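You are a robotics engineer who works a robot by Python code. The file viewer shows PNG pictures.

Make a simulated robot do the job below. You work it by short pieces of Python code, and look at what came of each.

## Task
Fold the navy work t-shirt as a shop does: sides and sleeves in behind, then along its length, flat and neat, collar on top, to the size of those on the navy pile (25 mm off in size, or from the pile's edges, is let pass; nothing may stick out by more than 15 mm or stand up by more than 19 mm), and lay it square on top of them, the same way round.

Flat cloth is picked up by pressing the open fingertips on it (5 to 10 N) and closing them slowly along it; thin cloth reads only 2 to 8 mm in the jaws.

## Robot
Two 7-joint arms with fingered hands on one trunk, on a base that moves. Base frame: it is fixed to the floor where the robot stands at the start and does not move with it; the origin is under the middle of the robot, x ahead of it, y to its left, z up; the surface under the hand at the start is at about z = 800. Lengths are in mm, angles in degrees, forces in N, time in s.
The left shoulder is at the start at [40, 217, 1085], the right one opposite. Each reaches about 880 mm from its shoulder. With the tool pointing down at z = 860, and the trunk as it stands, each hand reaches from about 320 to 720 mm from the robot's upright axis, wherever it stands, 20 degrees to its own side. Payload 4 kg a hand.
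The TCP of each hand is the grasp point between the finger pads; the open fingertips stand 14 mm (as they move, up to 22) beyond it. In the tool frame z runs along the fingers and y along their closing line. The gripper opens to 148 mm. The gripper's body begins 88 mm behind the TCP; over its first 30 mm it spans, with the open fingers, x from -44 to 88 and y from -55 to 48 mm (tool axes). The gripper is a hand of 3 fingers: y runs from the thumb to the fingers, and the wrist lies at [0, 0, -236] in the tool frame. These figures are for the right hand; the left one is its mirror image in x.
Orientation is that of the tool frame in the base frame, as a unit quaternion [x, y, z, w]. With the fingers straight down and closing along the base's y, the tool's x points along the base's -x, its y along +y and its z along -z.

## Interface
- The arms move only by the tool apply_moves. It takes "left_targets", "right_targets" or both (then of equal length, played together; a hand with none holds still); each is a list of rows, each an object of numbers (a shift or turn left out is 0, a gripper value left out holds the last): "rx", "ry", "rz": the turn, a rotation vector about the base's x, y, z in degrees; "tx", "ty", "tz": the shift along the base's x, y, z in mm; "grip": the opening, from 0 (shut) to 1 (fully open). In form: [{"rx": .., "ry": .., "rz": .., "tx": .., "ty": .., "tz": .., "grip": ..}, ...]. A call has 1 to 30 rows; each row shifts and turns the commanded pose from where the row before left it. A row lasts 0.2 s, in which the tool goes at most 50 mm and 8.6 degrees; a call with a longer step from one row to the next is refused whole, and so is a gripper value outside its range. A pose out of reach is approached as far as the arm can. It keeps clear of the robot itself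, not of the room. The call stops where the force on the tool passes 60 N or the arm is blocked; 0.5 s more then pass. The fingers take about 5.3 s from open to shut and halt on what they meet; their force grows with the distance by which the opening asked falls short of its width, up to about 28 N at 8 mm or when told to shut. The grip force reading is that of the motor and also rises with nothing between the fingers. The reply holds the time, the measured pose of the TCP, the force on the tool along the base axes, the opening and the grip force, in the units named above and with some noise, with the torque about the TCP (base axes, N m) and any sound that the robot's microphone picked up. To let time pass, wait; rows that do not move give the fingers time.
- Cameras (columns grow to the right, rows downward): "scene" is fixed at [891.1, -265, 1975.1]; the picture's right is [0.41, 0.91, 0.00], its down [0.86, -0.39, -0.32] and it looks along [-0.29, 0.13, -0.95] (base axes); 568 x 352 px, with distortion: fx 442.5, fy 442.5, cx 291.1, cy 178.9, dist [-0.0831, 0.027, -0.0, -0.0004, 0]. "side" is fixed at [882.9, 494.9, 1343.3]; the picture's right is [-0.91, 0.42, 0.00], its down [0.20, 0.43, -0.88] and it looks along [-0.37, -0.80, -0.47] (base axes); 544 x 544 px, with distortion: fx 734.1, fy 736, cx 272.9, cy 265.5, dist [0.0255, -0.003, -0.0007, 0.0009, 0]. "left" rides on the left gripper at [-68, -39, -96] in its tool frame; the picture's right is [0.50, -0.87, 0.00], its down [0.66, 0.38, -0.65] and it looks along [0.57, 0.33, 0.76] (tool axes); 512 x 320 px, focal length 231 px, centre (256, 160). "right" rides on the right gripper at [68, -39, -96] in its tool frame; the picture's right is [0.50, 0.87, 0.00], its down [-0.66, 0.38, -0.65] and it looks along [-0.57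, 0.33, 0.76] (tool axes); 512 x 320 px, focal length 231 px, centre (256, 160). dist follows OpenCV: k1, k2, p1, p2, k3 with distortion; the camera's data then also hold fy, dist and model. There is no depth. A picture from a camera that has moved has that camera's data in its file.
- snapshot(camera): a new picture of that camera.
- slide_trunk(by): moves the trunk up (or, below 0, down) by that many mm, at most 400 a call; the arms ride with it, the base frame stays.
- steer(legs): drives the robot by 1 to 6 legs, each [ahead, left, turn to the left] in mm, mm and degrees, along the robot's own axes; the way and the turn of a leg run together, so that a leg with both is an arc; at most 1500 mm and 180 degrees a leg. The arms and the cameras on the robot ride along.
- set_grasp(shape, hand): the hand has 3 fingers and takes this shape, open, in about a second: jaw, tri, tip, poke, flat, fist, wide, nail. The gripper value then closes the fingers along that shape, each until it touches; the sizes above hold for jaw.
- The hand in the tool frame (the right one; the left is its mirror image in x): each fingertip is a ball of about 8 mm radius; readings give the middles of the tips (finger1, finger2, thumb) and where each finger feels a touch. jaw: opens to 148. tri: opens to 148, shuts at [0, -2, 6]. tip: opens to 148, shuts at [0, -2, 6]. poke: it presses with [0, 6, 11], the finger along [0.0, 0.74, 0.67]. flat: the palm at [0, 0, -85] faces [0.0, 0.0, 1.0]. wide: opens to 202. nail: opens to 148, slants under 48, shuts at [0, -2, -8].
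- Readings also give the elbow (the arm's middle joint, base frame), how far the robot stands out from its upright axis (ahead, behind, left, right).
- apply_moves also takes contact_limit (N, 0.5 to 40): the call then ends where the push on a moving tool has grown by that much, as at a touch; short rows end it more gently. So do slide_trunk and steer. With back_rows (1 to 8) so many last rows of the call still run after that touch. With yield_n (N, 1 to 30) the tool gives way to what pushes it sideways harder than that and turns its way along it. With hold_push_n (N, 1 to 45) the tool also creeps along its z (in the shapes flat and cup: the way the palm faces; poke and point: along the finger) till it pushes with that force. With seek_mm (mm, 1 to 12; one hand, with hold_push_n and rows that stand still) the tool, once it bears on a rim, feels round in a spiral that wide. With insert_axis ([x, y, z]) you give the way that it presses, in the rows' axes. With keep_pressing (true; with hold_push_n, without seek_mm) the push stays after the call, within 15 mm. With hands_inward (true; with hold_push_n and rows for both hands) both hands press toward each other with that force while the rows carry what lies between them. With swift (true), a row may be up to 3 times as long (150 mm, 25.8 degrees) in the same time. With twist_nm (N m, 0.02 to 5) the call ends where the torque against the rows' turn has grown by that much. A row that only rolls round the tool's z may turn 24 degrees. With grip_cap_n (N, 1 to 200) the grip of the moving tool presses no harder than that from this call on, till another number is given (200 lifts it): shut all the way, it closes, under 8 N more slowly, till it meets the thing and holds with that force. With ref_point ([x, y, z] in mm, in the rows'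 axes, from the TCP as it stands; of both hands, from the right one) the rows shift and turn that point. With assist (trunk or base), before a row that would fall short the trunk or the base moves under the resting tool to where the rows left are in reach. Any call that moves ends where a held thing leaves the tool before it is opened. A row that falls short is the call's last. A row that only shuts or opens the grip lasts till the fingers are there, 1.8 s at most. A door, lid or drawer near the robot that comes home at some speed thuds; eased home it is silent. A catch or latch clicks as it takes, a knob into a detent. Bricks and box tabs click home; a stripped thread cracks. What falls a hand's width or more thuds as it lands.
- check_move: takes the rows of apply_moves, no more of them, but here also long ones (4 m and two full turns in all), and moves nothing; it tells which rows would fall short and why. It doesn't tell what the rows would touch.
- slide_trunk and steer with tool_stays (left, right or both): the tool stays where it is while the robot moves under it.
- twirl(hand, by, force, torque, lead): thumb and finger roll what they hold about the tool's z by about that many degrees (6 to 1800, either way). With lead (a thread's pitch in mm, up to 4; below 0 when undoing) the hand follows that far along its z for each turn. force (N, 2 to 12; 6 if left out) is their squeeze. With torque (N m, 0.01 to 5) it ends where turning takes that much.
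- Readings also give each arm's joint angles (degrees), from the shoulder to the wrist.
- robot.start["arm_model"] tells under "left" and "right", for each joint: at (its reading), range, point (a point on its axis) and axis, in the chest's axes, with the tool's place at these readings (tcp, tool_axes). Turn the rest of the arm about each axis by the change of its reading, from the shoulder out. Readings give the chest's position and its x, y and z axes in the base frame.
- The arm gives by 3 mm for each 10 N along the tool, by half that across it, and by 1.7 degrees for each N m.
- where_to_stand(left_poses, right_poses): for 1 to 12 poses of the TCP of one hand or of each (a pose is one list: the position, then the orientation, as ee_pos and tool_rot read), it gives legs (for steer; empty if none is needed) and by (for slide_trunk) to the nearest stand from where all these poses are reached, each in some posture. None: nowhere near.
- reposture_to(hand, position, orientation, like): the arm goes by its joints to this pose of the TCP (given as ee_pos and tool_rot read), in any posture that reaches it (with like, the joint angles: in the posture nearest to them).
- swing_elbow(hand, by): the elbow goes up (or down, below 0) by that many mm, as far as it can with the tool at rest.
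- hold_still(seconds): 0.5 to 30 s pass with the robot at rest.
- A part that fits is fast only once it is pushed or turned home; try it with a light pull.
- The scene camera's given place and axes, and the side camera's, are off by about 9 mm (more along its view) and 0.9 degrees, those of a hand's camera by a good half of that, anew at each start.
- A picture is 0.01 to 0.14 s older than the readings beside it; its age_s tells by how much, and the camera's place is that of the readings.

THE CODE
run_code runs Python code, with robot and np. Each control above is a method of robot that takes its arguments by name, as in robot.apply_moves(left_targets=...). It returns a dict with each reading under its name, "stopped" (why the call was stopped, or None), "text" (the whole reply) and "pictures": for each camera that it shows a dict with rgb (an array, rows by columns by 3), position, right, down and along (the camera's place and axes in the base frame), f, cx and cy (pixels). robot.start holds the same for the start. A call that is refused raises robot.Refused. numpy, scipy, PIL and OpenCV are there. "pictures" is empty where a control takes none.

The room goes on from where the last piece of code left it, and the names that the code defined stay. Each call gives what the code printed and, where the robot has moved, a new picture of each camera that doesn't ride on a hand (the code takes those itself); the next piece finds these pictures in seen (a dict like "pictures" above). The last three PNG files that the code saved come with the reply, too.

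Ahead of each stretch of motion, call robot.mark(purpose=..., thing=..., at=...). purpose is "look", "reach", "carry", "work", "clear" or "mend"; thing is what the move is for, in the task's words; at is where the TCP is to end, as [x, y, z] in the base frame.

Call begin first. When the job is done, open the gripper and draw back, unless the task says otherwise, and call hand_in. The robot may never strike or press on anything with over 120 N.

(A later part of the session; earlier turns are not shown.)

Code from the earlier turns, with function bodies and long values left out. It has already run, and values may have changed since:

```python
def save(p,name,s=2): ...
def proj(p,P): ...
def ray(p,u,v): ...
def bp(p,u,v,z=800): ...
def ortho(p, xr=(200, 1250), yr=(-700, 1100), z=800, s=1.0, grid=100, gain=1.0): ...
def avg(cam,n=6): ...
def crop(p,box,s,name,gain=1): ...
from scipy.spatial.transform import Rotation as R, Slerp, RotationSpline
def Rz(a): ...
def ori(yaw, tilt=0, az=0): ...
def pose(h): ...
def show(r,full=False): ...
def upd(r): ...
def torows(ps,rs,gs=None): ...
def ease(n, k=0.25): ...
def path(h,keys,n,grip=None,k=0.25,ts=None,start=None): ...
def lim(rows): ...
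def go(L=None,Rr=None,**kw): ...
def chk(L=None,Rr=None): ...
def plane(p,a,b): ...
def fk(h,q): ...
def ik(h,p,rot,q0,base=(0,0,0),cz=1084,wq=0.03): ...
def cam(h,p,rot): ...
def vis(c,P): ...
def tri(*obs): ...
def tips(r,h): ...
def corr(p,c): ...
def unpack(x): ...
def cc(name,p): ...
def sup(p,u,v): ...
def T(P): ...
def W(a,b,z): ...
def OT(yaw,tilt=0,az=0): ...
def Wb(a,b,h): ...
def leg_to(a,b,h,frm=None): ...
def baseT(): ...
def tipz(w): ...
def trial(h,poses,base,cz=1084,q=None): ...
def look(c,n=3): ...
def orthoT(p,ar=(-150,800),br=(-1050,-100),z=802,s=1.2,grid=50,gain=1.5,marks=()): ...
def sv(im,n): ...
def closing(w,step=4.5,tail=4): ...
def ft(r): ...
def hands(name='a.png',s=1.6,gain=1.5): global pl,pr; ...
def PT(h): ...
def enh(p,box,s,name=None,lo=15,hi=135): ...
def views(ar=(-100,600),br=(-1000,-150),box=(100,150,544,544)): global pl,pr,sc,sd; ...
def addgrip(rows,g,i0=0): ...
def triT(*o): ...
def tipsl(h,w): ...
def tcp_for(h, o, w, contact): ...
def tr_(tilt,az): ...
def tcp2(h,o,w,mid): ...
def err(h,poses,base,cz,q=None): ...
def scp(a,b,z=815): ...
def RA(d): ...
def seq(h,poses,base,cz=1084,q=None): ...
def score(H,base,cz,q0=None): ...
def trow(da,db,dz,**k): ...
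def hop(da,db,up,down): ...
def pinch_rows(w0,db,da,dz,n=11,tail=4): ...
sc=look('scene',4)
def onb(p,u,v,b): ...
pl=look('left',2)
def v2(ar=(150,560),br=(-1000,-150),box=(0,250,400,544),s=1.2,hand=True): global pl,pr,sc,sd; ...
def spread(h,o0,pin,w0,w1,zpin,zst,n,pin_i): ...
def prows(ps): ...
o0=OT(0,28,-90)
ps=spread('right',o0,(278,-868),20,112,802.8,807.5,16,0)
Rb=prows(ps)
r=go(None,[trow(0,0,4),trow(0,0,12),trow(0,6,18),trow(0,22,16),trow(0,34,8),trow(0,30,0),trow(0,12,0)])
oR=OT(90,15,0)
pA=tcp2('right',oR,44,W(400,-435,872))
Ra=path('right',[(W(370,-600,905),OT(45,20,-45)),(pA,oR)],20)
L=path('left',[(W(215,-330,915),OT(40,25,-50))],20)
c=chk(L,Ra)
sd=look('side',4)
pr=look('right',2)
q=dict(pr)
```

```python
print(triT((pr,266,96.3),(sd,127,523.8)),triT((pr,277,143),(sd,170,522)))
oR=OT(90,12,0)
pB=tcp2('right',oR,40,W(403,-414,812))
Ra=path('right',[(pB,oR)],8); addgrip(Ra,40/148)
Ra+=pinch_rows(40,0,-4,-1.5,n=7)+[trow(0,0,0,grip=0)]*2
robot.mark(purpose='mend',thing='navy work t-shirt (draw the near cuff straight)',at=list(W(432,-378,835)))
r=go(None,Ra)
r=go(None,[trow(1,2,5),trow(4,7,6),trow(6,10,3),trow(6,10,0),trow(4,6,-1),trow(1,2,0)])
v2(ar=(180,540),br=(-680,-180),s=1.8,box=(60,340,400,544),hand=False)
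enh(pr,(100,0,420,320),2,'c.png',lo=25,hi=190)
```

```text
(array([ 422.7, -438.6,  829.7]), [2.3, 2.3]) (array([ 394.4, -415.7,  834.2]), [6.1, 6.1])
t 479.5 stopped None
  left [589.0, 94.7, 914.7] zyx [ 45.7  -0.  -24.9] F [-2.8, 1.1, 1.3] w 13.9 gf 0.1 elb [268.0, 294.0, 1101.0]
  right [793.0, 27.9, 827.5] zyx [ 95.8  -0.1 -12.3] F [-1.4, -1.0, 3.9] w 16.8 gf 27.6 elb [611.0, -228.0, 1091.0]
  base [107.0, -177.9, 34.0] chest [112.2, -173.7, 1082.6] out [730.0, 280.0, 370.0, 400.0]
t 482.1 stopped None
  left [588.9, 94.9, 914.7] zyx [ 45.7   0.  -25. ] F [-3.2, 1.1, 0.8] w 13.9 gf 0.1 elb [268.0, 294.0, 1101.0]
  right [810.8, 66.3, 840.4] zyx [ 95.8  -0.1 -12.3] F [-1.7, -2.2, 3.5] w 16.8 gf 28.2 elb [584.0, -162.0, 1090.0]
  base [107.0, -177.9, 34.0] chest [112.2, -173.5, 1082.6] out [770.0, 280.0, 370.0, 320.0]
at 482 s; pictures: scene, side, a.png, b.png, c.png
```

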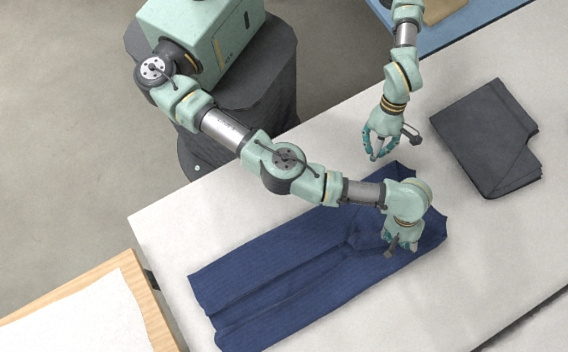

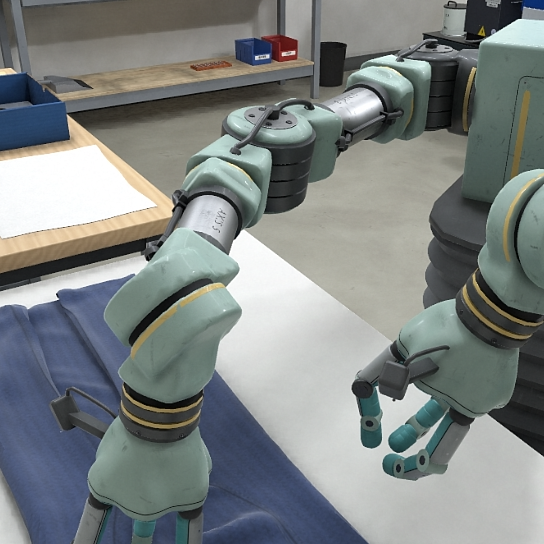

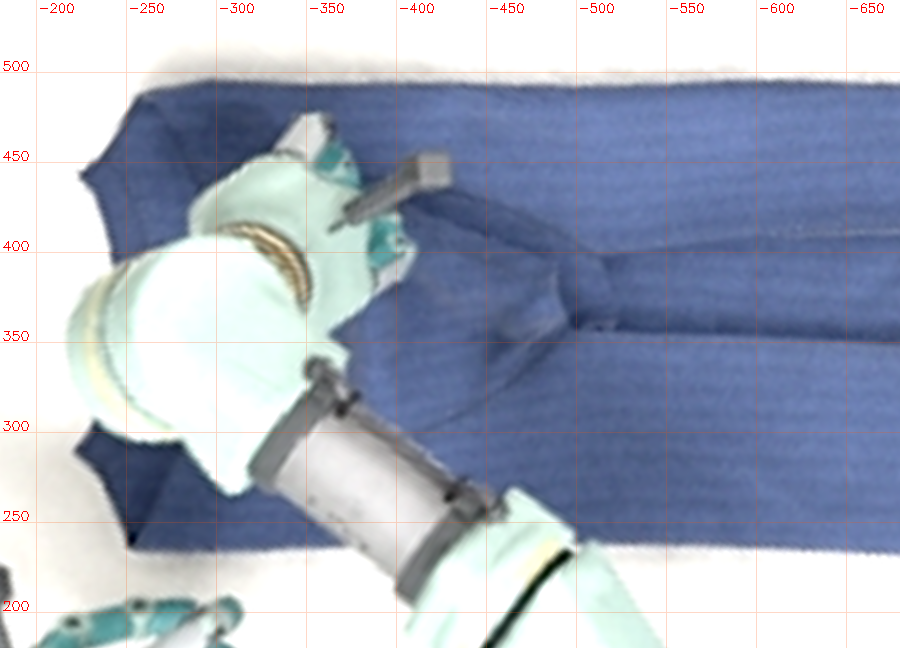

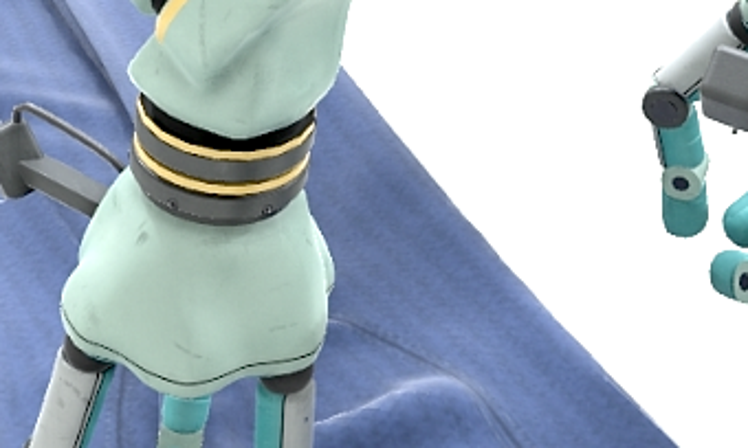

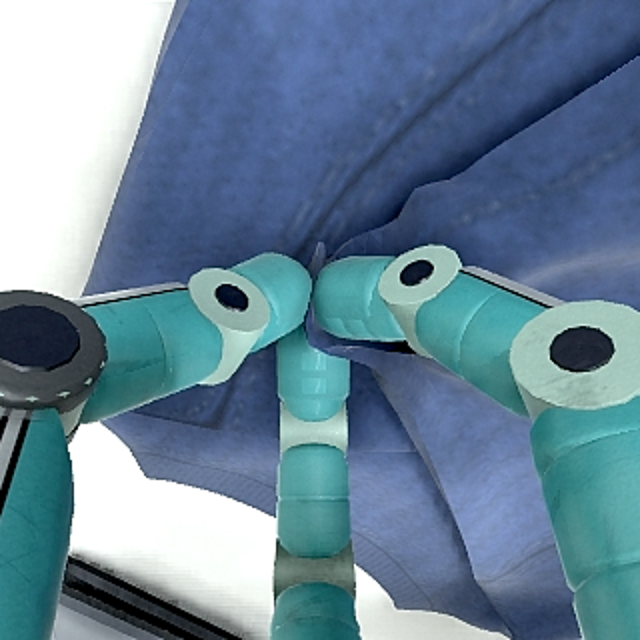

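```python
robot.mark(purpose='clear',thing='navy work t-shirt (near cuff)',at=list(W(440,-480,915)))
r=go(None,[trow(0,0,-5),trow(0,0,-6),trow(0,0,-3),trow(0,2,0,grip=24/148),trow(1,3,0,grip=32/148),trow(1,3,1,grip=40/148),trow(1,2,4,grip=48/148),trow(0,0,12),trow(0,-4,22),trow(0,-18,24),trow(0,-32,16),trow(0,-40,6),trow(0,-40,0),trow(0,-36,0),trow(0,-24,0),trow(0,-10,0)])
v2(ar=(180,540),br=(-980,-180),s=1.5,box=(0,260,400,544),hand=True)
```

```text
t 486.6 stopped None
  left [589.3, 94.3, 914.7] zyx [ 45.7  -0.  -24.9] F [-3.2, 1.1, 0.9] w 13.9 gf 0.0 elb [268.0, 294.0, 1101.0]
  right [832.8, -126.5, 910.8] zyx [ 95.8  -0.1 -12.1] F [-1.1, -1.6, 3.9] w 48.2 gf 0.0 elb [621.0, -365.0, 1142.0]
  base [107.0, -177.9, 34.0] chest [112.4, -174.5, 1082.6] out [690.0, 280.0, 370.0, 520.0]
at 487 s; pictures: scene, side, a.png, b.png, c.png
```

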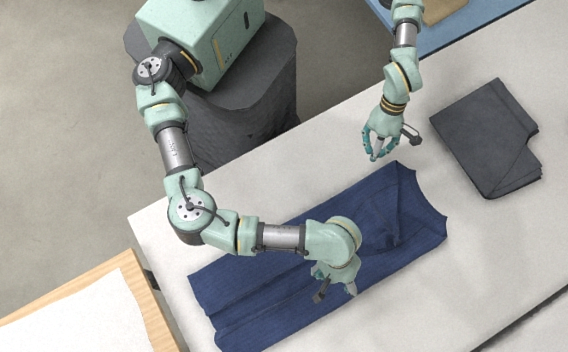

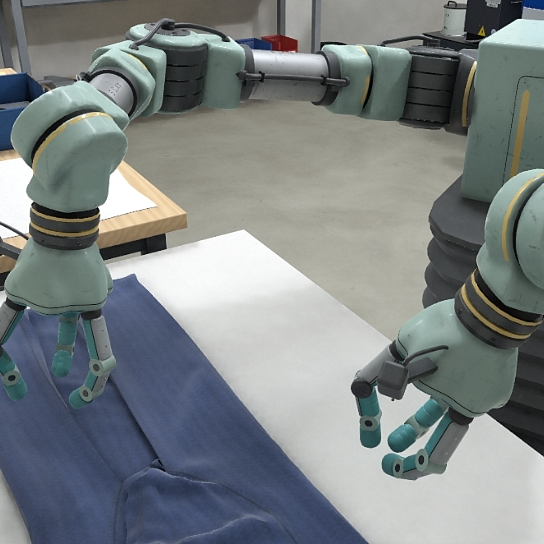

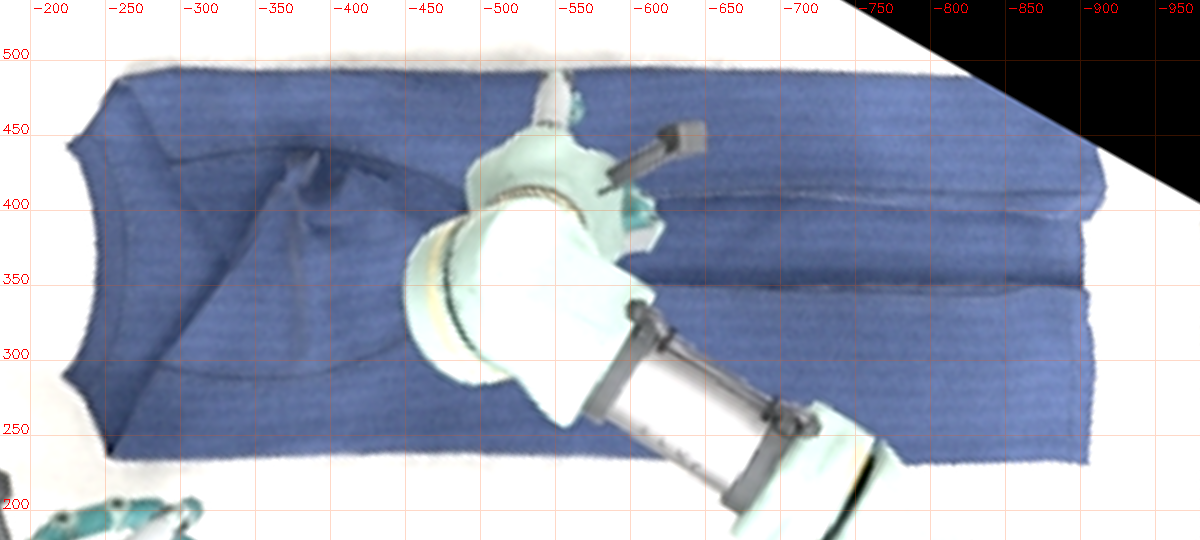

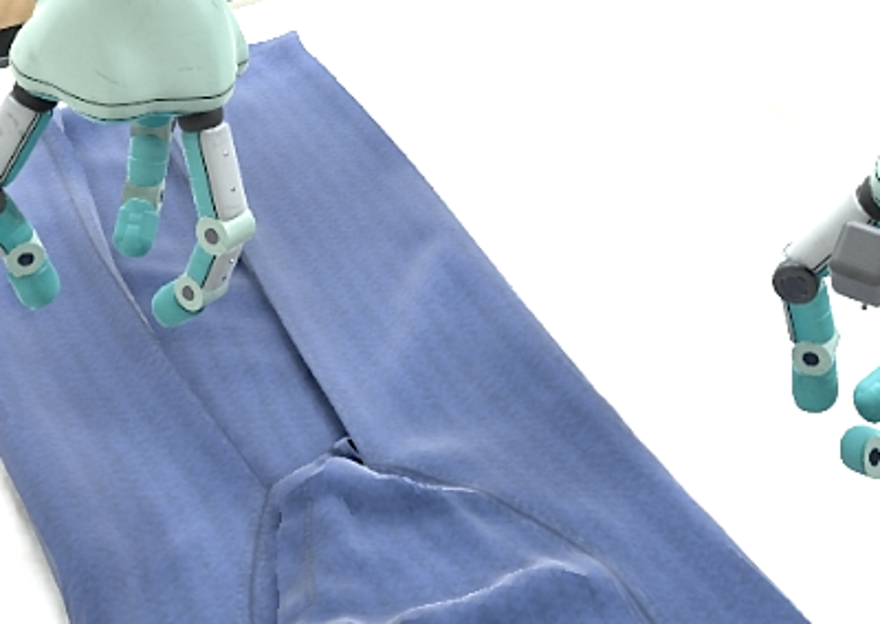

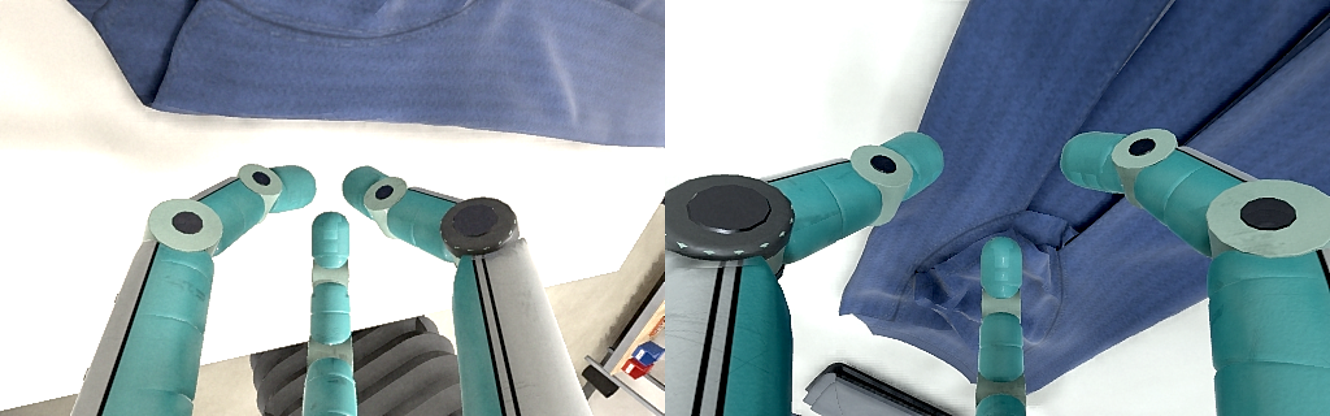

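```python
enh(pr,(170,150,330,290),6,'c.png',lo=25,hi=170)
enh(sc,(350,190,430,270),10,'a.png')
enh(pl,(60,0,420,120),3,'b.png',hi=170)
```

```text
at 487 s; pictures: c.png, a.png, b.png
```

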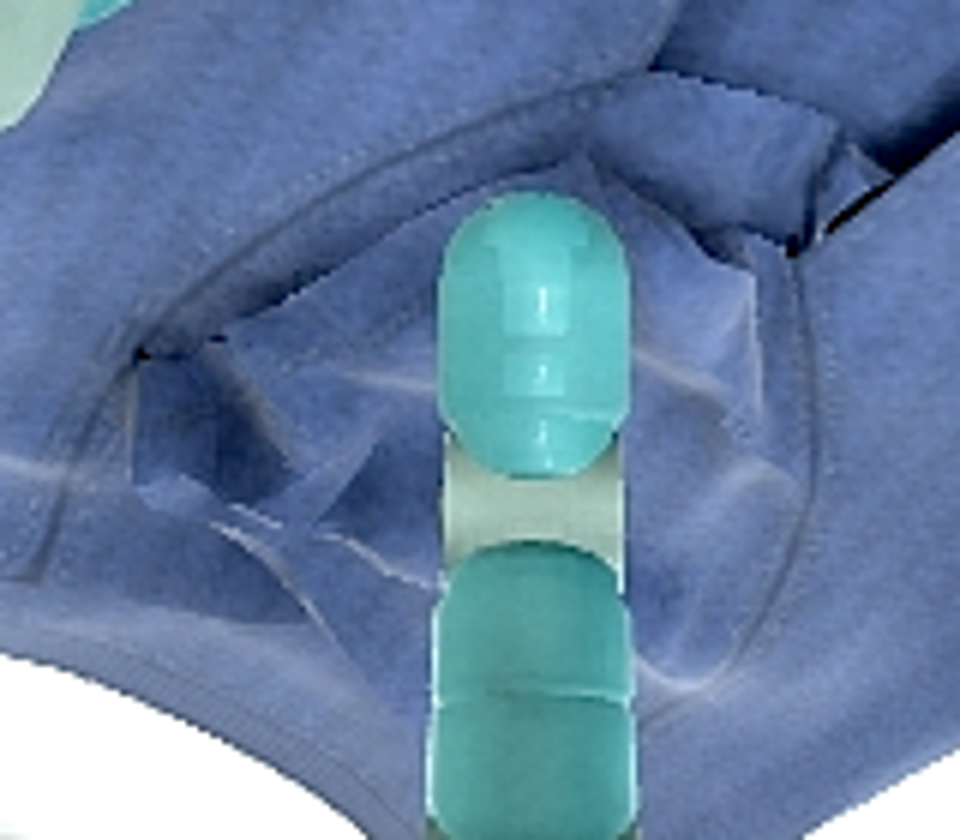

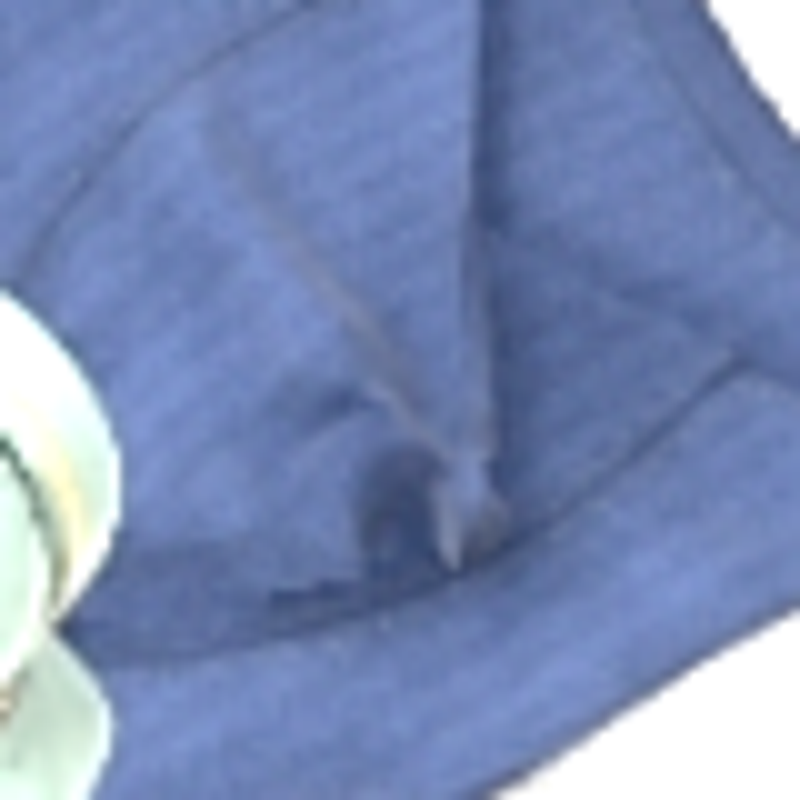

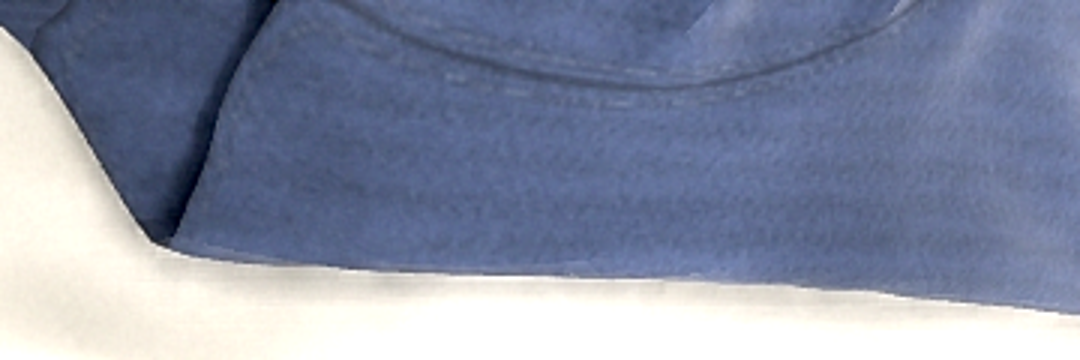

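```python
o0=OT(84,20,-6)
ps=spread('right',o0,(412,-432),20,92,804.6,810.5,13,0)
print([T(ps[k][0]+ps[k][1].apply(t)).round(1) for k in (0,-1) for t in tipsl('right',ps[k][2]*148)])
Ra=path('right',[(ps[0][0]+np.array([0,0,35]),ps[0][1]),(ps[0][0],ps[0][1])],14,ts=[0,0.7,1]); addgrip(Ra,20/148)
Rb=prows(ps); c=chk(None,Ra+Rb)
robot.mark(purpose='mend',thing='navy work t-shirt (smooth the cuff corner)',at=list(ps[-1][0]))
if 'every row is in reach' in c['text']:
    r=go(None,Ra); print([T(p).round(1) for p in tips(r,'right')])
    r=go(None,Rb); print([T(p).round(1) for p in tips(r,'right')])
    r=go(None,[trow(0,0,4),trow(0,0,12),trow(0,-4,20),trow(0,-18,22),trow(0,-32,14),trow(0,-40,4),trow(0,-40,0),trow(0,-36,0),trow(0,-24,0),trow(0,-10,0)])
    v2(ar=(180,540),br=(-680,-180),s=1.8,box=(60,380,400,544),hand=False)
    enh(pr,(130,130,370,320),3.5,'c.png',lo=25,hi=170)
```

```text
[array([ 412. , -432. ,  812.6]), array([ 415.2, -401.6,  818.5]), array([ 438.6, -421.2,  824.6]), array([ 412. , -432. ,  812.6]), array([ 421.8, -339.2,  818.5]), array([ 492.4, -395.3,  843.2])]
every row is in reach
right fingertips at the last pose, as now bent (base frame): [[805.0, 30.0, 818.0], [805.0, 85.0, 822.0], [850.0, 57.0, 836.0]]
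t 490.1 stopped None
  left [588.9, 94.5, 914.8] zyx [ 45.7  -0.  -24.9] F [-2.6, 1.3, 1.0] w 13.9 gf 0.0 elb [268.0, 294.0, 1101.0]
  right [801.2, 25.7, 825.6] zyx [ 89.7 -10.8 -19.8] F [-1.3, -3.1, 5.8] w 19.8 gf 0.0 elb [623.0, -280.0, 1075.0]
  base [107.0, -177.9, 34.0] chest [111.9, -174.1, 1082.6] out [730.0, 280.0, 370.0, 440.0]
[array([ 412.4, -430.6,  814.3]), array([ 414.7, -400.8,  819.6]), array([ 437.5, -420.1,  826. ])]
t 493.3 stopped None
  left [588.6, 94.7, 915.0] zyx [ 45.7   0.  -25.1] F [-2.5, 0.8, 1.2] w 13.9 gf 0.0 elb [268.0, 294.0, 1101.0]
  right [818.1, 57.5, 833.3] zyx [ 89.8  -3.5 -20. ] F [-1.5, -2.8, 7.3] w 95.4 gf 0.1 elb [603.0, -204.0, 1085.0]
  base [107.0, -177.9, 34.0] chest [111.5, -173.7, 1082.6] out [780.0, 280.0, 370.0, 370.0]
[array([ 408.2, -435.4,  814.1]), array([ 420.8, -339.2,  821.4]), array([ 492.1, -394. ,  846.1])]
t 495.9 stopped None
  left [589.2, 94.2, 914.7] zyx [ 45.7  -0.  -24.9] F [-2.9, 1.1, 0.7] w 13.9 gf 0.0 elb [268.0, 294.0, 1101.0]
  right [837.6, -145.2, 907.3] zyx [ 89.8  -3.6 -20. ] F [-0.9, -1.3, 3.9] w 91.7 gf 0.1 elb [617.0, -405.0, 1133.0]
  base [107.0, -177.9, 34.0] chest [112.2, -174.8, 1082.6] out [680.0, 280.0, 370.0, 550.0]
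at 496 s; pictures: scene, side, a.png, b.png, c.png
```

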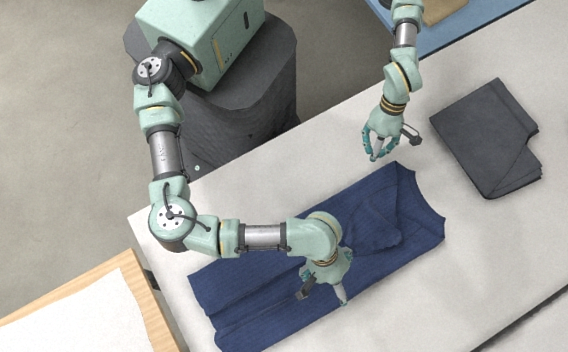

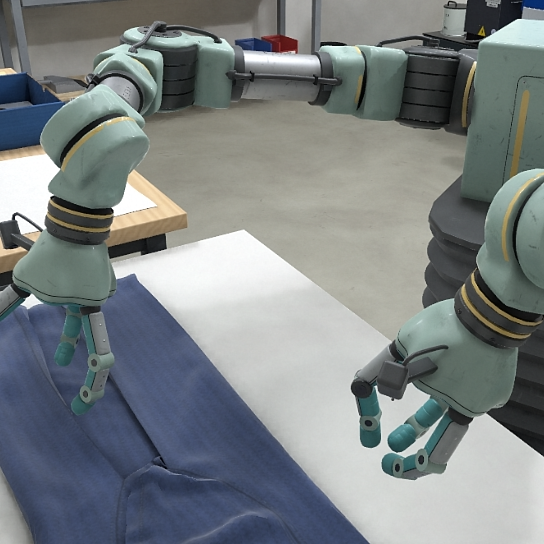

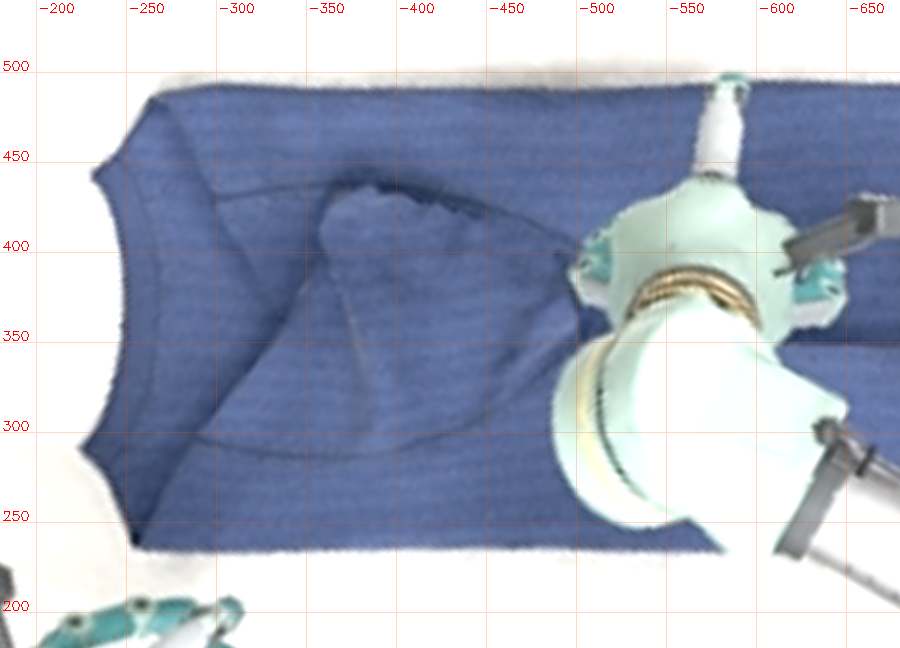

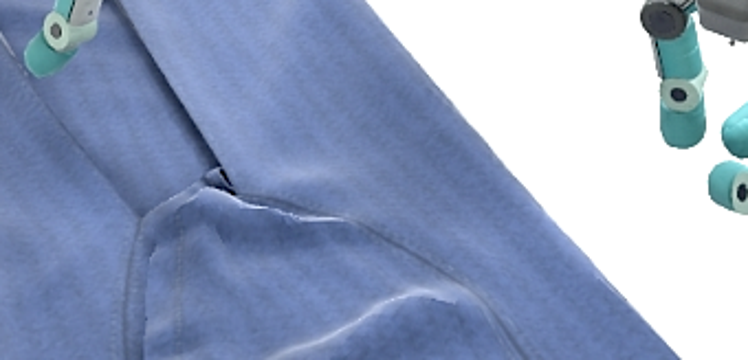

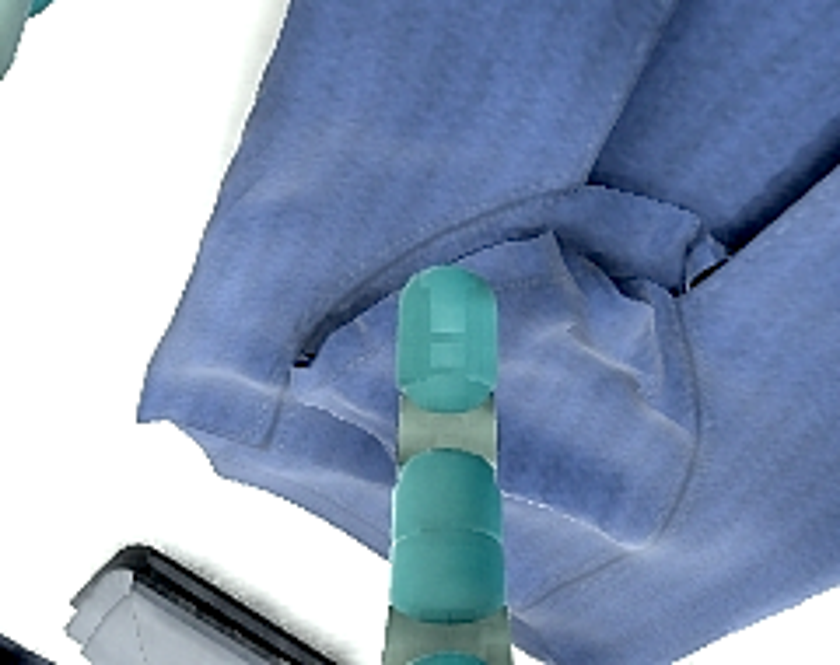

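```python
Ha={'left':[((262,-864,870),OT(90,18,0)),((272,-864,820),OT(90,18,0)),((265,-720,950),OT(90,15,0)),((265,-600,1070),OT(90,15,0))],
    'right':[((462,-864,870),OT(90,22,0)),((467,-864,820),OT(90,22,0)),((460,-720,950),OT(90,30,0)),((460,-600,1070),OT(90,40,0))]}
for base in [(-290,-780,20),(-290,-780,12),(-290,-740,16),(-290,-740,24),(-288,-700,20),(-288,-700,12),(-288,-680,16)]:
    print(base,score(Ha,base,1083)[:2])
Hb={'left':[((265,-600,1070),OT(90,15,0)),((265,-460,950),OT(90,15,0)),((265,-335,830),OT(90,10,0))],
    'right':[((460,-600,1070),OT(90,40,0)),((460,-460,950),OT(90,35,0)),((460,-335,830),OT(90,30,0))]}
for base in [(-288,-700,20),(-288,-680,16),(-287,-600,24),(-287,-548,28),(-287,-548,20)]:
    print(base,score(Hb,base,1083)[:2])
q=dict(sc);q['rgb']=(np.clip((sc['rgb']-15.)/150,0,1)**0.8*255).astype(np.uint8)
sv(orthoT(q,(-60,780),(-300,450),z=820,s=0.9,gain=1),'a.png')
```

```text
(-290, -780, 20) (23, np.float64(3.0))
(-290, -780, 12) (11, np.float64(-9.0))
(-290, -740, 16) (29, np.float64(3.0))
(-290, -740, 24) (62, np.float64(3.0))
(-288, -700, 20) (68, np.float64(3.0))
(-288, -700, 12) (34, np.float64(3.0))
(-288, -680, 16) (63, np.float64(3.0))
(-288, -700, 20) (80, np.float64(-9.0))
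(-288, -680, 16) (81, np.float64(-9.0))
(-287, -600, 24) (20, np.float64(-9.0))
(-287, -548, 28) (46, np.float64(3.0))
(-287, -548, 20) (17, np.float64(-9.0))
at 496 s; pictures: a.png
```

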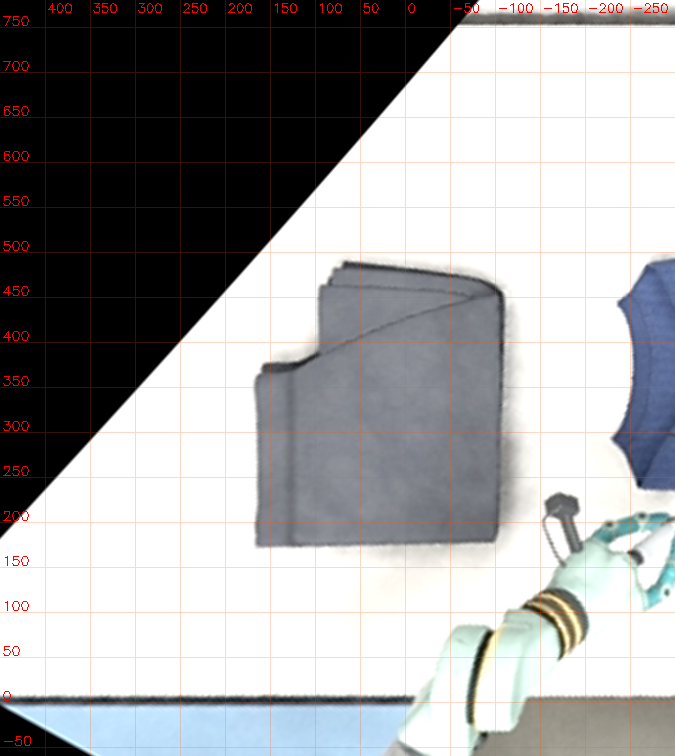

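```python
Ha={'left':[((275,-864,870),OT(90,24,0)),((275,-864,820),OT(90,24,0)),((265,-720,950),OT(90,30,0)),((265,-640,1030),OT(90,35,0))],
    'right':[((462,-864,870),OT(90,26,0)),((467,-864,820),OT(90,26,0)),((460,-720,950),OT(90,38,0)),((460,-640,1030),OT(90,48,0))]}
for base in [(-285,-830,10),(-285,-830,16),(-285,-800,8),(-285,-800,14),(-285,-770,8),(-285,-770,14),(-285,-740,10)]:
    print(base,[score({h:Ha[h]},base,1083)[:2] for h in Ha])
Hb={'left':[((265,-640,1030),OT(90,35,0)),((265,-580,1085),OT(90,38,0)),((265,-460,950),OT(90,28,0)),((265,-335,830),OT(90,15,0))],
    'right':[((460,-640,1030),OT(90,48,0)),((460,-580,1085),OT(90,52,0)),((460,-460,950),OT(90,42,0)),((460,-335,830),OT(90,36,0))]}
for base in [(-285,-620,20),(-285,-580,16),(-285,-580,22),(-285,-540,14),(-285,-540,20),(-285,-500,16)]:
    print(base,[score({h:Hb[h]},base,1083)[:2] for h in Hb])
```

```text
(-285, -830, 10) [(0, np.float64(14.0)), (0, np.float64(6.0))]
(-285, -830, 16) [(0, np.float64(11.0)), (0, np.float64(19.0))]
(-285, -800, 8) [(0, np.float64(14.0)), (0, np.float64(11.0))]
(-285, -800, 14) [(0, np.float64(9.0)), (0, np.float64(22.0))]
(-285, -770, 8) [(0, np.float64(12.0)), (0, np.float64(18.0))]
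(-285, -770, 14) [(0, np.float64(4.0)), (0, np.float64(22.0))]
(-285, -740, 10) [(0, np.float64(4.0)), (0, np.float64(22.0))]
(-285, -620, 20) [(0, np.float64(12.0)), (30, np.float64(-9.0))]
(-285, -580, 16) [(0, np.float64(10.0)), (21, np.float64(-9.0))]
(-285, -580, 22) [(0, np.float64(3.0)), (6, np.float64(-9.0))]
(-285, -540, 14) [(0, np.float64(6.0)), (9, np.float64(-9.0))]
(-285, -540, 20) [(13, np.float64(3.0)), (0, np.float64(11.0))]
(-285, -500, 16) [(21, np.float64(3.0)), (0, np.float64(17.0))]
at 496 s; pictures: none, as the robot has not moved
```

```python
def relpose(P,o,tgt):
    """pose now that becomes (P,o) after the base has gone to tgt (table frame)"""
    a0,b0,h0=baseT(); d=Rz(h0-tgt[2]).apply([P[0]-tgt[0],P[1]-tgt[1],0])
    return W(a0+d[0],b0+d[1],P[2]),Rz(h0-tgt[2])*o
S1=(-287,-790,12)
oL=OT(90,22,0); oR=OT(90,25,0)
pl1,ol1=relpose((270,-850,895),oL,S1); pr1,or1=relpose((466,-870,895),oR,S1)
print(T(pl1),T(pr1))
L=path('left',[(pl1,ol1)],16); addgrip(L,48/148); Rr=path('right',[(pr1,or1)],16); addgrip(Rr,48/148)
print(lim(L),lim(Rr)); c=chk(L,Rr)
robot.mark(purpose='reach',thing='navy work t-shirt (hem corners)',at=list(W(275,-864,850)))
if 'every row is in reach' in c['text']:
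    go(L,Rr)
    r=upd(robot.steer(legs=[leg_to(*S1)])); print(r['stopped'],baseT(),PT('left'),PT('right'))
    pL=tcp2('left',oL,48,W(260,-864,840)); pR=tcp2('right',oR,48,W(455,-864,840))
    L=path('left',[(pL,oL)],6);Rr=path('right',[(pR,oR)],6); c=chk(L,Rr)
    if 'every row is in reach' in c['text']: go(L,Rr)
v2(ar=(180,540),br=(-980,-180),s=1.4,box=None,hand=False)
def ho(p,ar,br,z=806,s=3.5):
    q=dict(p);q['rgb']=(np.clip((p['rgb']-15.)/160,0,1)**0.8*255).astype(np.uint8)
    return np.array(orthoT(q,ar,br,z=z,s=s,grid=20,gain=1))
sv(np.hstack([ho(pl,(200,360),(-960,-790)),ho(pr,(360,520),(-960,-790))]),'c.png')
```

```text
[ 260.07837123 -453.49464701  895.        ] [ 453.75073938 -417.34200096  895.        ]
(np.float64(10.2), np.float64(5.0)) (np.float64(13.3), np.float64(1.7))
every row is in reach
left fingertips at the last pose, as now bent (base frame): [[636.0, -15.0, 887.0], [647.0, -39.0, 887.0], [661.0, -19.0, 895.0]]
right fingertips at the last pose, as now bent (base frame): [[833.0, -23.0, 878.0], [798.0, 64.0, 878.0], [883.0, 48.0, 912.0]]
t 499.5 stopped None
  left [645.9, -24.8, 895.0] zyx [112.1  -0.  -21.9] F [-0.2, 2.9, 4.7] w 47.5 gf 0.1 elb [366.0, 142.0, 1114.0]
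  right [836.0, 28.8, 895.1] zyx [ 1.116e+02  1.000e-01 -2.490e+01] F [-1.4, -2.7, 4.8] w 48.8 gf 0.2 elb [618.0, -262.0, 1121.0]
  base [107.0, -177.9, 34.0] chest [112.8, -174.9, 1082.6] out [770.0, 280.0, 280.0, 430.0]
None [-286.7 -788.4   11.6] [ 268.13901476 -852.06512933  895.        ] [ 464.78085243 -873.56205185  895.3       ]
every row is in reach
left fingertips at the last pose, as now bent (base frame): [[683.0, -404.0, 848.0], [689.0, -460.0, 849.0], [730.0, -428.0, 867.0]]
right fingertips at the last pose, as now bent (base frame): [[882.0, -441.0, 848.0], [877.0, -386.0, 848.0], [923.0, -409.0, 868.0]]
t 504.3 stopped None
  left [698.7, -430.9, 859.9] zyx [ 95.6   0.  -22. ] F [0.8, 3.0, 4.6] w 47.5 gf 0.1 elb [473.0, -194.0, 1091.0]
  right [892.1, -411.5, 860.3] zyx [ 95.2  -0.1 -25.1] F [-2.2, -2.4, 5.1] w 48.8 gf 0.0 elb [601.0, -629.0, 1100.0]
  base [134.3, -411.3, 17.2] chest [139.2, -411.4, 1082.6] out [770.0, 280.0, 280.0, 420.0]
at 504 s; pictures: scene, side, a.png, c.png
```

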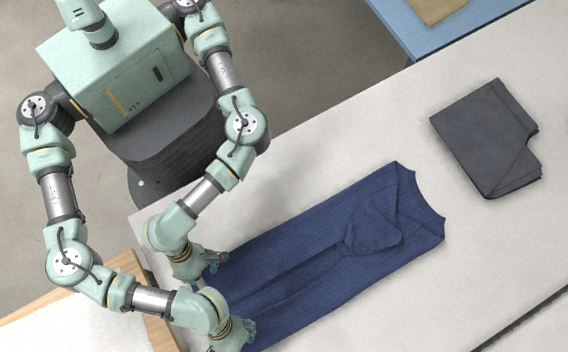

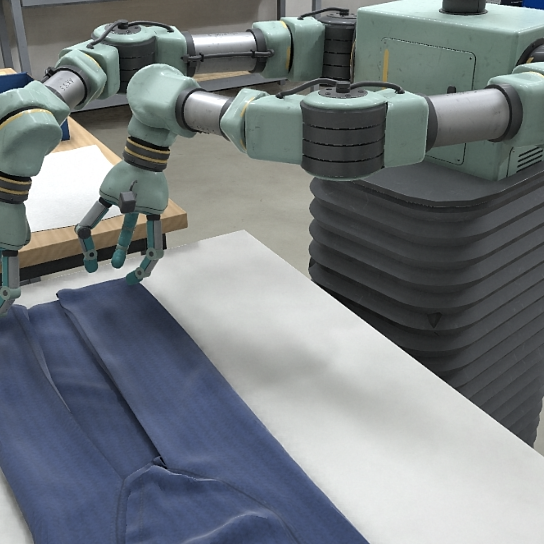

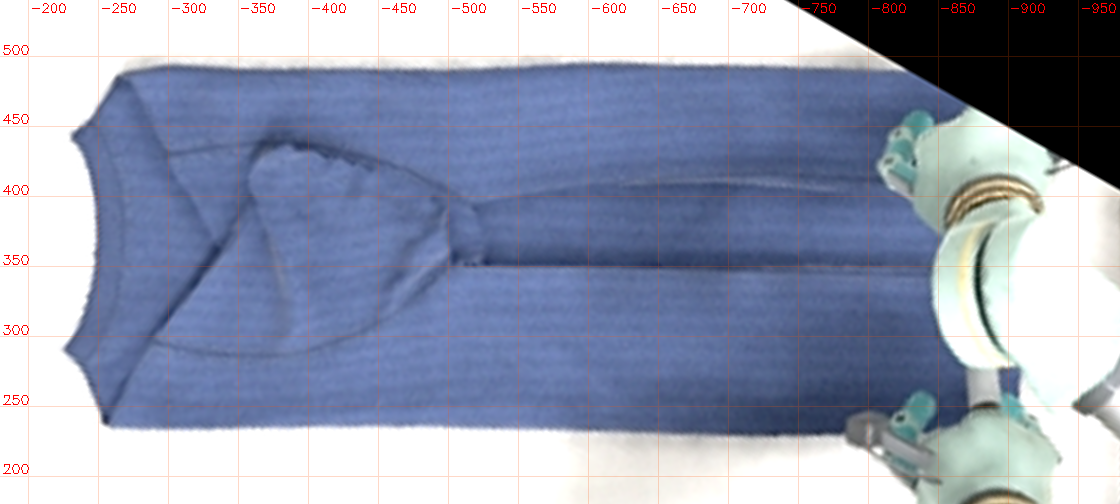

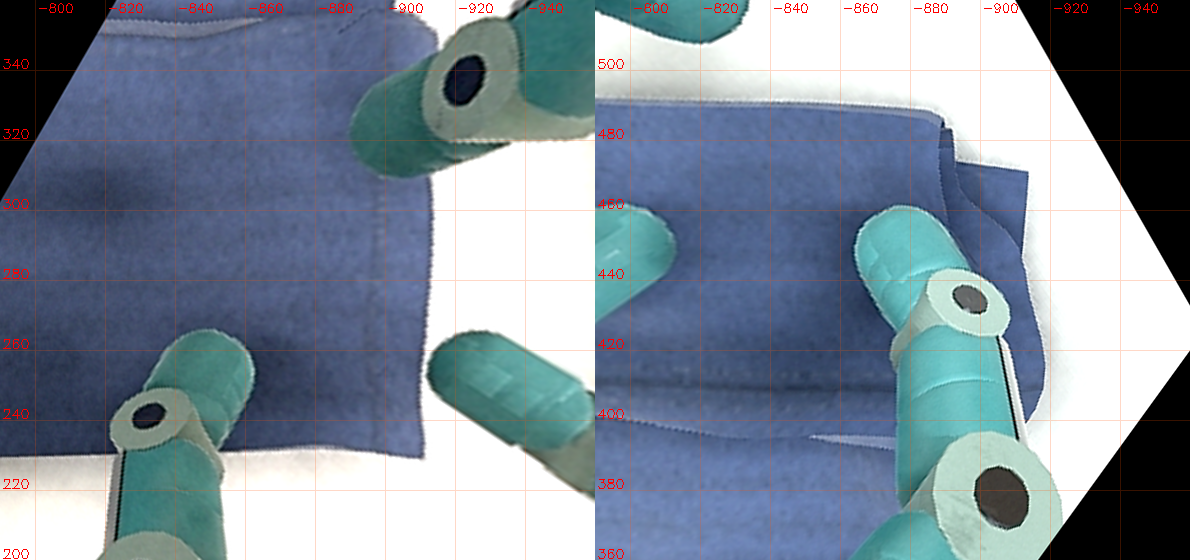

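```python
oL=OT(90,21,0); oR=OT(90,24,0)
pL=tcp2('left',oL,56,W(258,-864,802)); pR=tcp2('right',oR,56,W(453,-863,802.5))
L=path('left',[(pL,oL)],8);Rr=path('right',[(pR,oR)],8); addgrip(L,56/148);addgrip(Rr,56/148)
robot.mark(purpose='reach',thing='navy work t-shirt (hem corners)',at=list(pL))
r=go(L,Rr)
for h in ('left','right'): print([T(p).round(1) for p in tips(r,h)])
r=go(pinch_rows(56,19,-9,-3.5),pinch_rows(56,19,-9,-3.8),hold_push_n=14,insert_axis=[0,0,-1])
robot.mark(purpose='work',thing='navy work t-shirt (lengthwise fold)',at=list(W(262,-790,885)))
up=[trow(0,0,0,grip=0)]*2+[trow(0,2,6),trow(0,9,14),trow(0,16,18),trow(0,16,16),trow(0,10,10),trow(0,3,3)]
r=go(up,up); print(PT('left'),PT('right'))
v2(ar=(180,540),br=(-980,-180),s=1.2,box=(0,200,400,544),hand=True)
```

```text
t 506.4 stopped None
  left [697.5, -432.7, 824.4] zyx [ 95.5   0.  -21.2] F [0.5, 3.2, 8.3] w 55.4 gf 0.2 elb [473.0, -197.0, 1067.0]
  right [891.1, -412.7, 825.9] zyx [ 95.9   0.4 -24. ] F [-2.7, -1.2, 8.4] w 56.4 gf 0.1 elb [602.0, -624.0, 1080.0]
  base [134.3, -411.3, 17.2] chest [138.1, -411.4, 1082.7] out [780.0, 280.0, 280.0, 420.0]
[array([ 258.6, -833.1,  812.4]), array([ 258. , -895.2,  812.8]), array([ 307.8, -863.6,  832.6])]
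[array([ 453.1, -894.6,  814.2]), array([ 452.6, -832.1,  812.8]), array([ 501.4, -862.9,  835.3])]
t 509.7 stopped None
  left [687.4, -416.5, 814.3] zyx [ 95.3   0.3 -21.6] F [1.8, 0.6, 14.7] w 18.5 gf 27.8 elb [472.1, -174.0, 1060.0]
  right [880.6, -396.5, 815.3] zyx [ 95.6   0.4 -24.3] F [-1.5, -4.1, 13.8] w 20.8 gf 28.0 elb [602.0, -616.0, 1074.0]
  base [134.3, -411.3, 17.2] chest [136.9, -411.9, 1082.7] out [760.0, 280.0, 280.0, 410.0]
t 512.0 stopped None
  left [681.8, -359.2, 877.0] zyx [ 95.5   0.1 -21.1] F [0.4, 2.4, 4.3] w 18.2 gf 27.9 elb [465.0, -118.0, 1106.0]
  right [874.7, -339.9, 878.1] zyx [ 95.8   0.4 -23.9] F [-2.7, -1.9, 4.9] w 19.1 gf 27.9 elb [599.0, -567.0, 1112.0]
  base [134.3, -411.3, 17.2] chest [139.1, -410.7, 1082.6] out [770.0, 280.0, 280.0, 360.0]
[ 263.29175019 -789.49873239  877.        ] [ 457.15425983 -789.02191295  878.1       ]
at 512 s; pictures: scene, side, a.png, b.png, c.png
```

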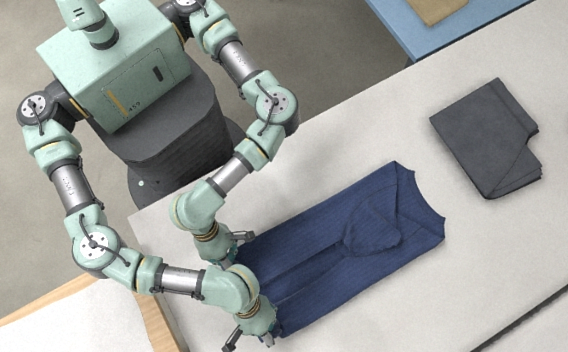

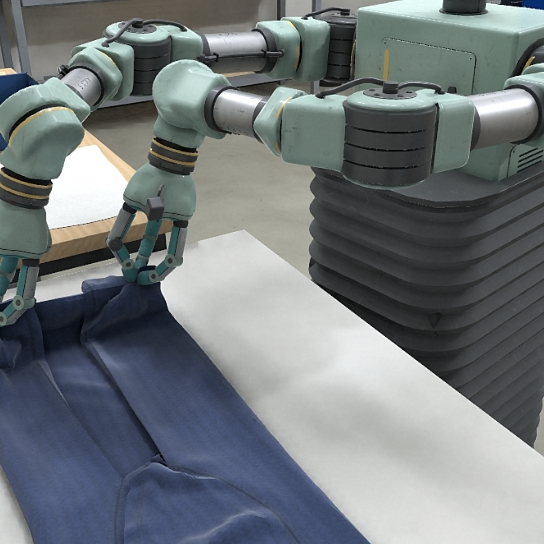

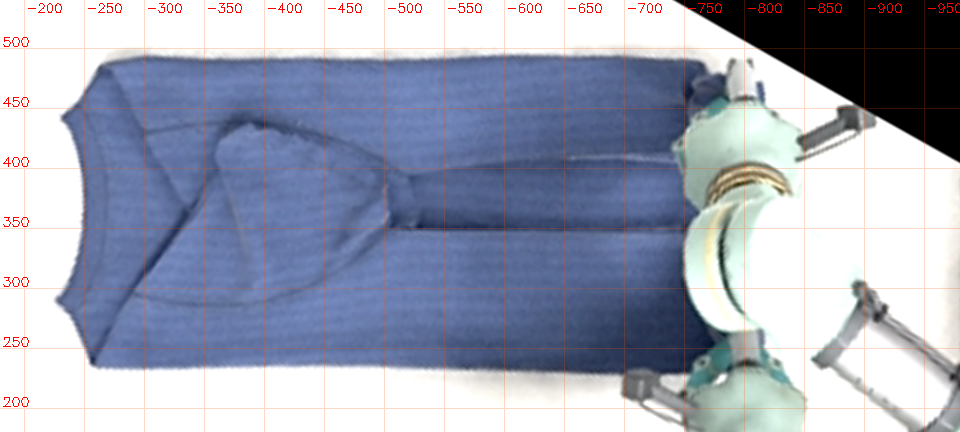

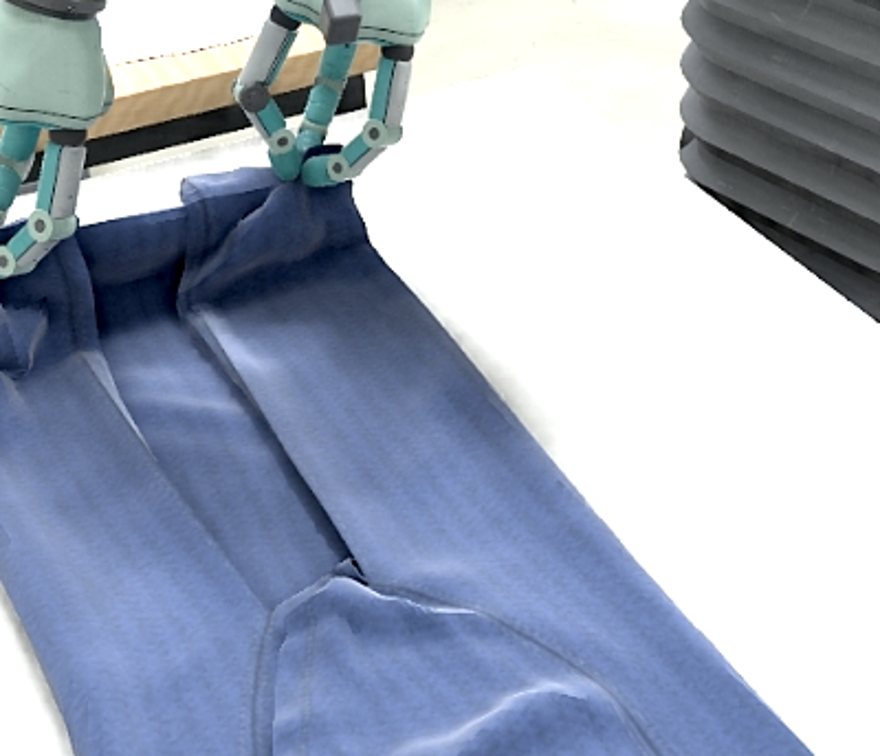

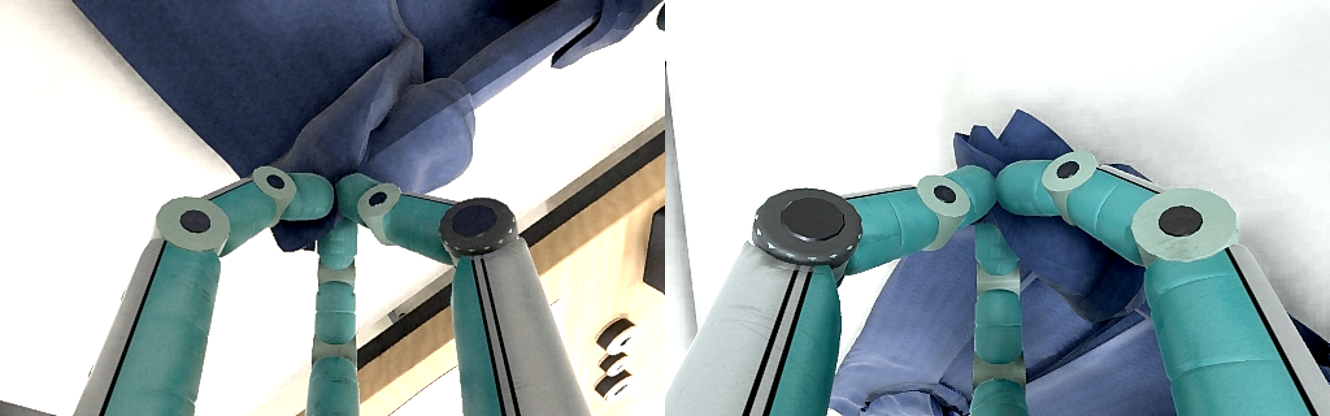

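```python
L=path('left',[(W(263,-712,955),OT(90,29,0)),(W(263,-625,1040),OT(90,35,0))],15)
Rr=path('right',[(W(459,-712,956),OT(90,37,0)),(W(460,-625,1041),OT(90,48,0))],15)
print(lim(L),lim(Rr)); c=chk(L,Rr)
robot.mark(purpose='work',thing='navy work t-shirt (lengthwise fold)',at=list(W(263,-345,830)))
if 'every row is in reach' in c['text']:
    go(L,Rr)
    r=upd(robot.steer(legs=[leg_to(-283,-560,18)],tool_stays='both')); print(r['stopped'],baseT(),PT('left'),PT('right'))
v2(ar=(180,540),br=(-980,-180),s=1.2,box=(0,100,400,544),hand=True)
```

```text
(np.float64(18.8), np.float64(1.3)) (np.float64(18.8), np.float64(2.3))
every row is in reach
left fingertips at the last pose, as now bent (base frame): [[664.0, -188.0, 1037.0], [665.0, -205.0, 1037.0], [676.0, -195.0, 1043.0]]
right fingertips at the last pose, as now bent (base frame): [[862.0, -186.0, 1039.0], [859.0, -168.0, 1036.0], [869.0, -176.0, 1047.0]]
t 516.5 stopped None
  left [665.7, -195.8, 1039.1] zyx [ 95.7  -0.  -34.7] F [-0.2, 3.2, 4.8] w 18.2 gf 28.2 elb [380.0, 23.0, 1196.0]
  right [861.4, -177.4, 1040.4] zyx [ 95.6  -0.1 -47.9] F [-3.5, -2.4, 5.1] w 19.1 gf 28.3 elb [549.0, -443.0, 1179.0]
  base [134.3, -411.3, 17.2] chest [138.4, -409.2, 1082.6] out [780.0, 280.0, 400.0, 280.0]
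None [-284.6 -565.2   18. ] [ 264.96542321 -633.3231619  1039.3       ] [ 460.49318664 -634.31499142 1039.7       ]
at 522 s; pictures: scene, side, a.png, b.png, c.png
```

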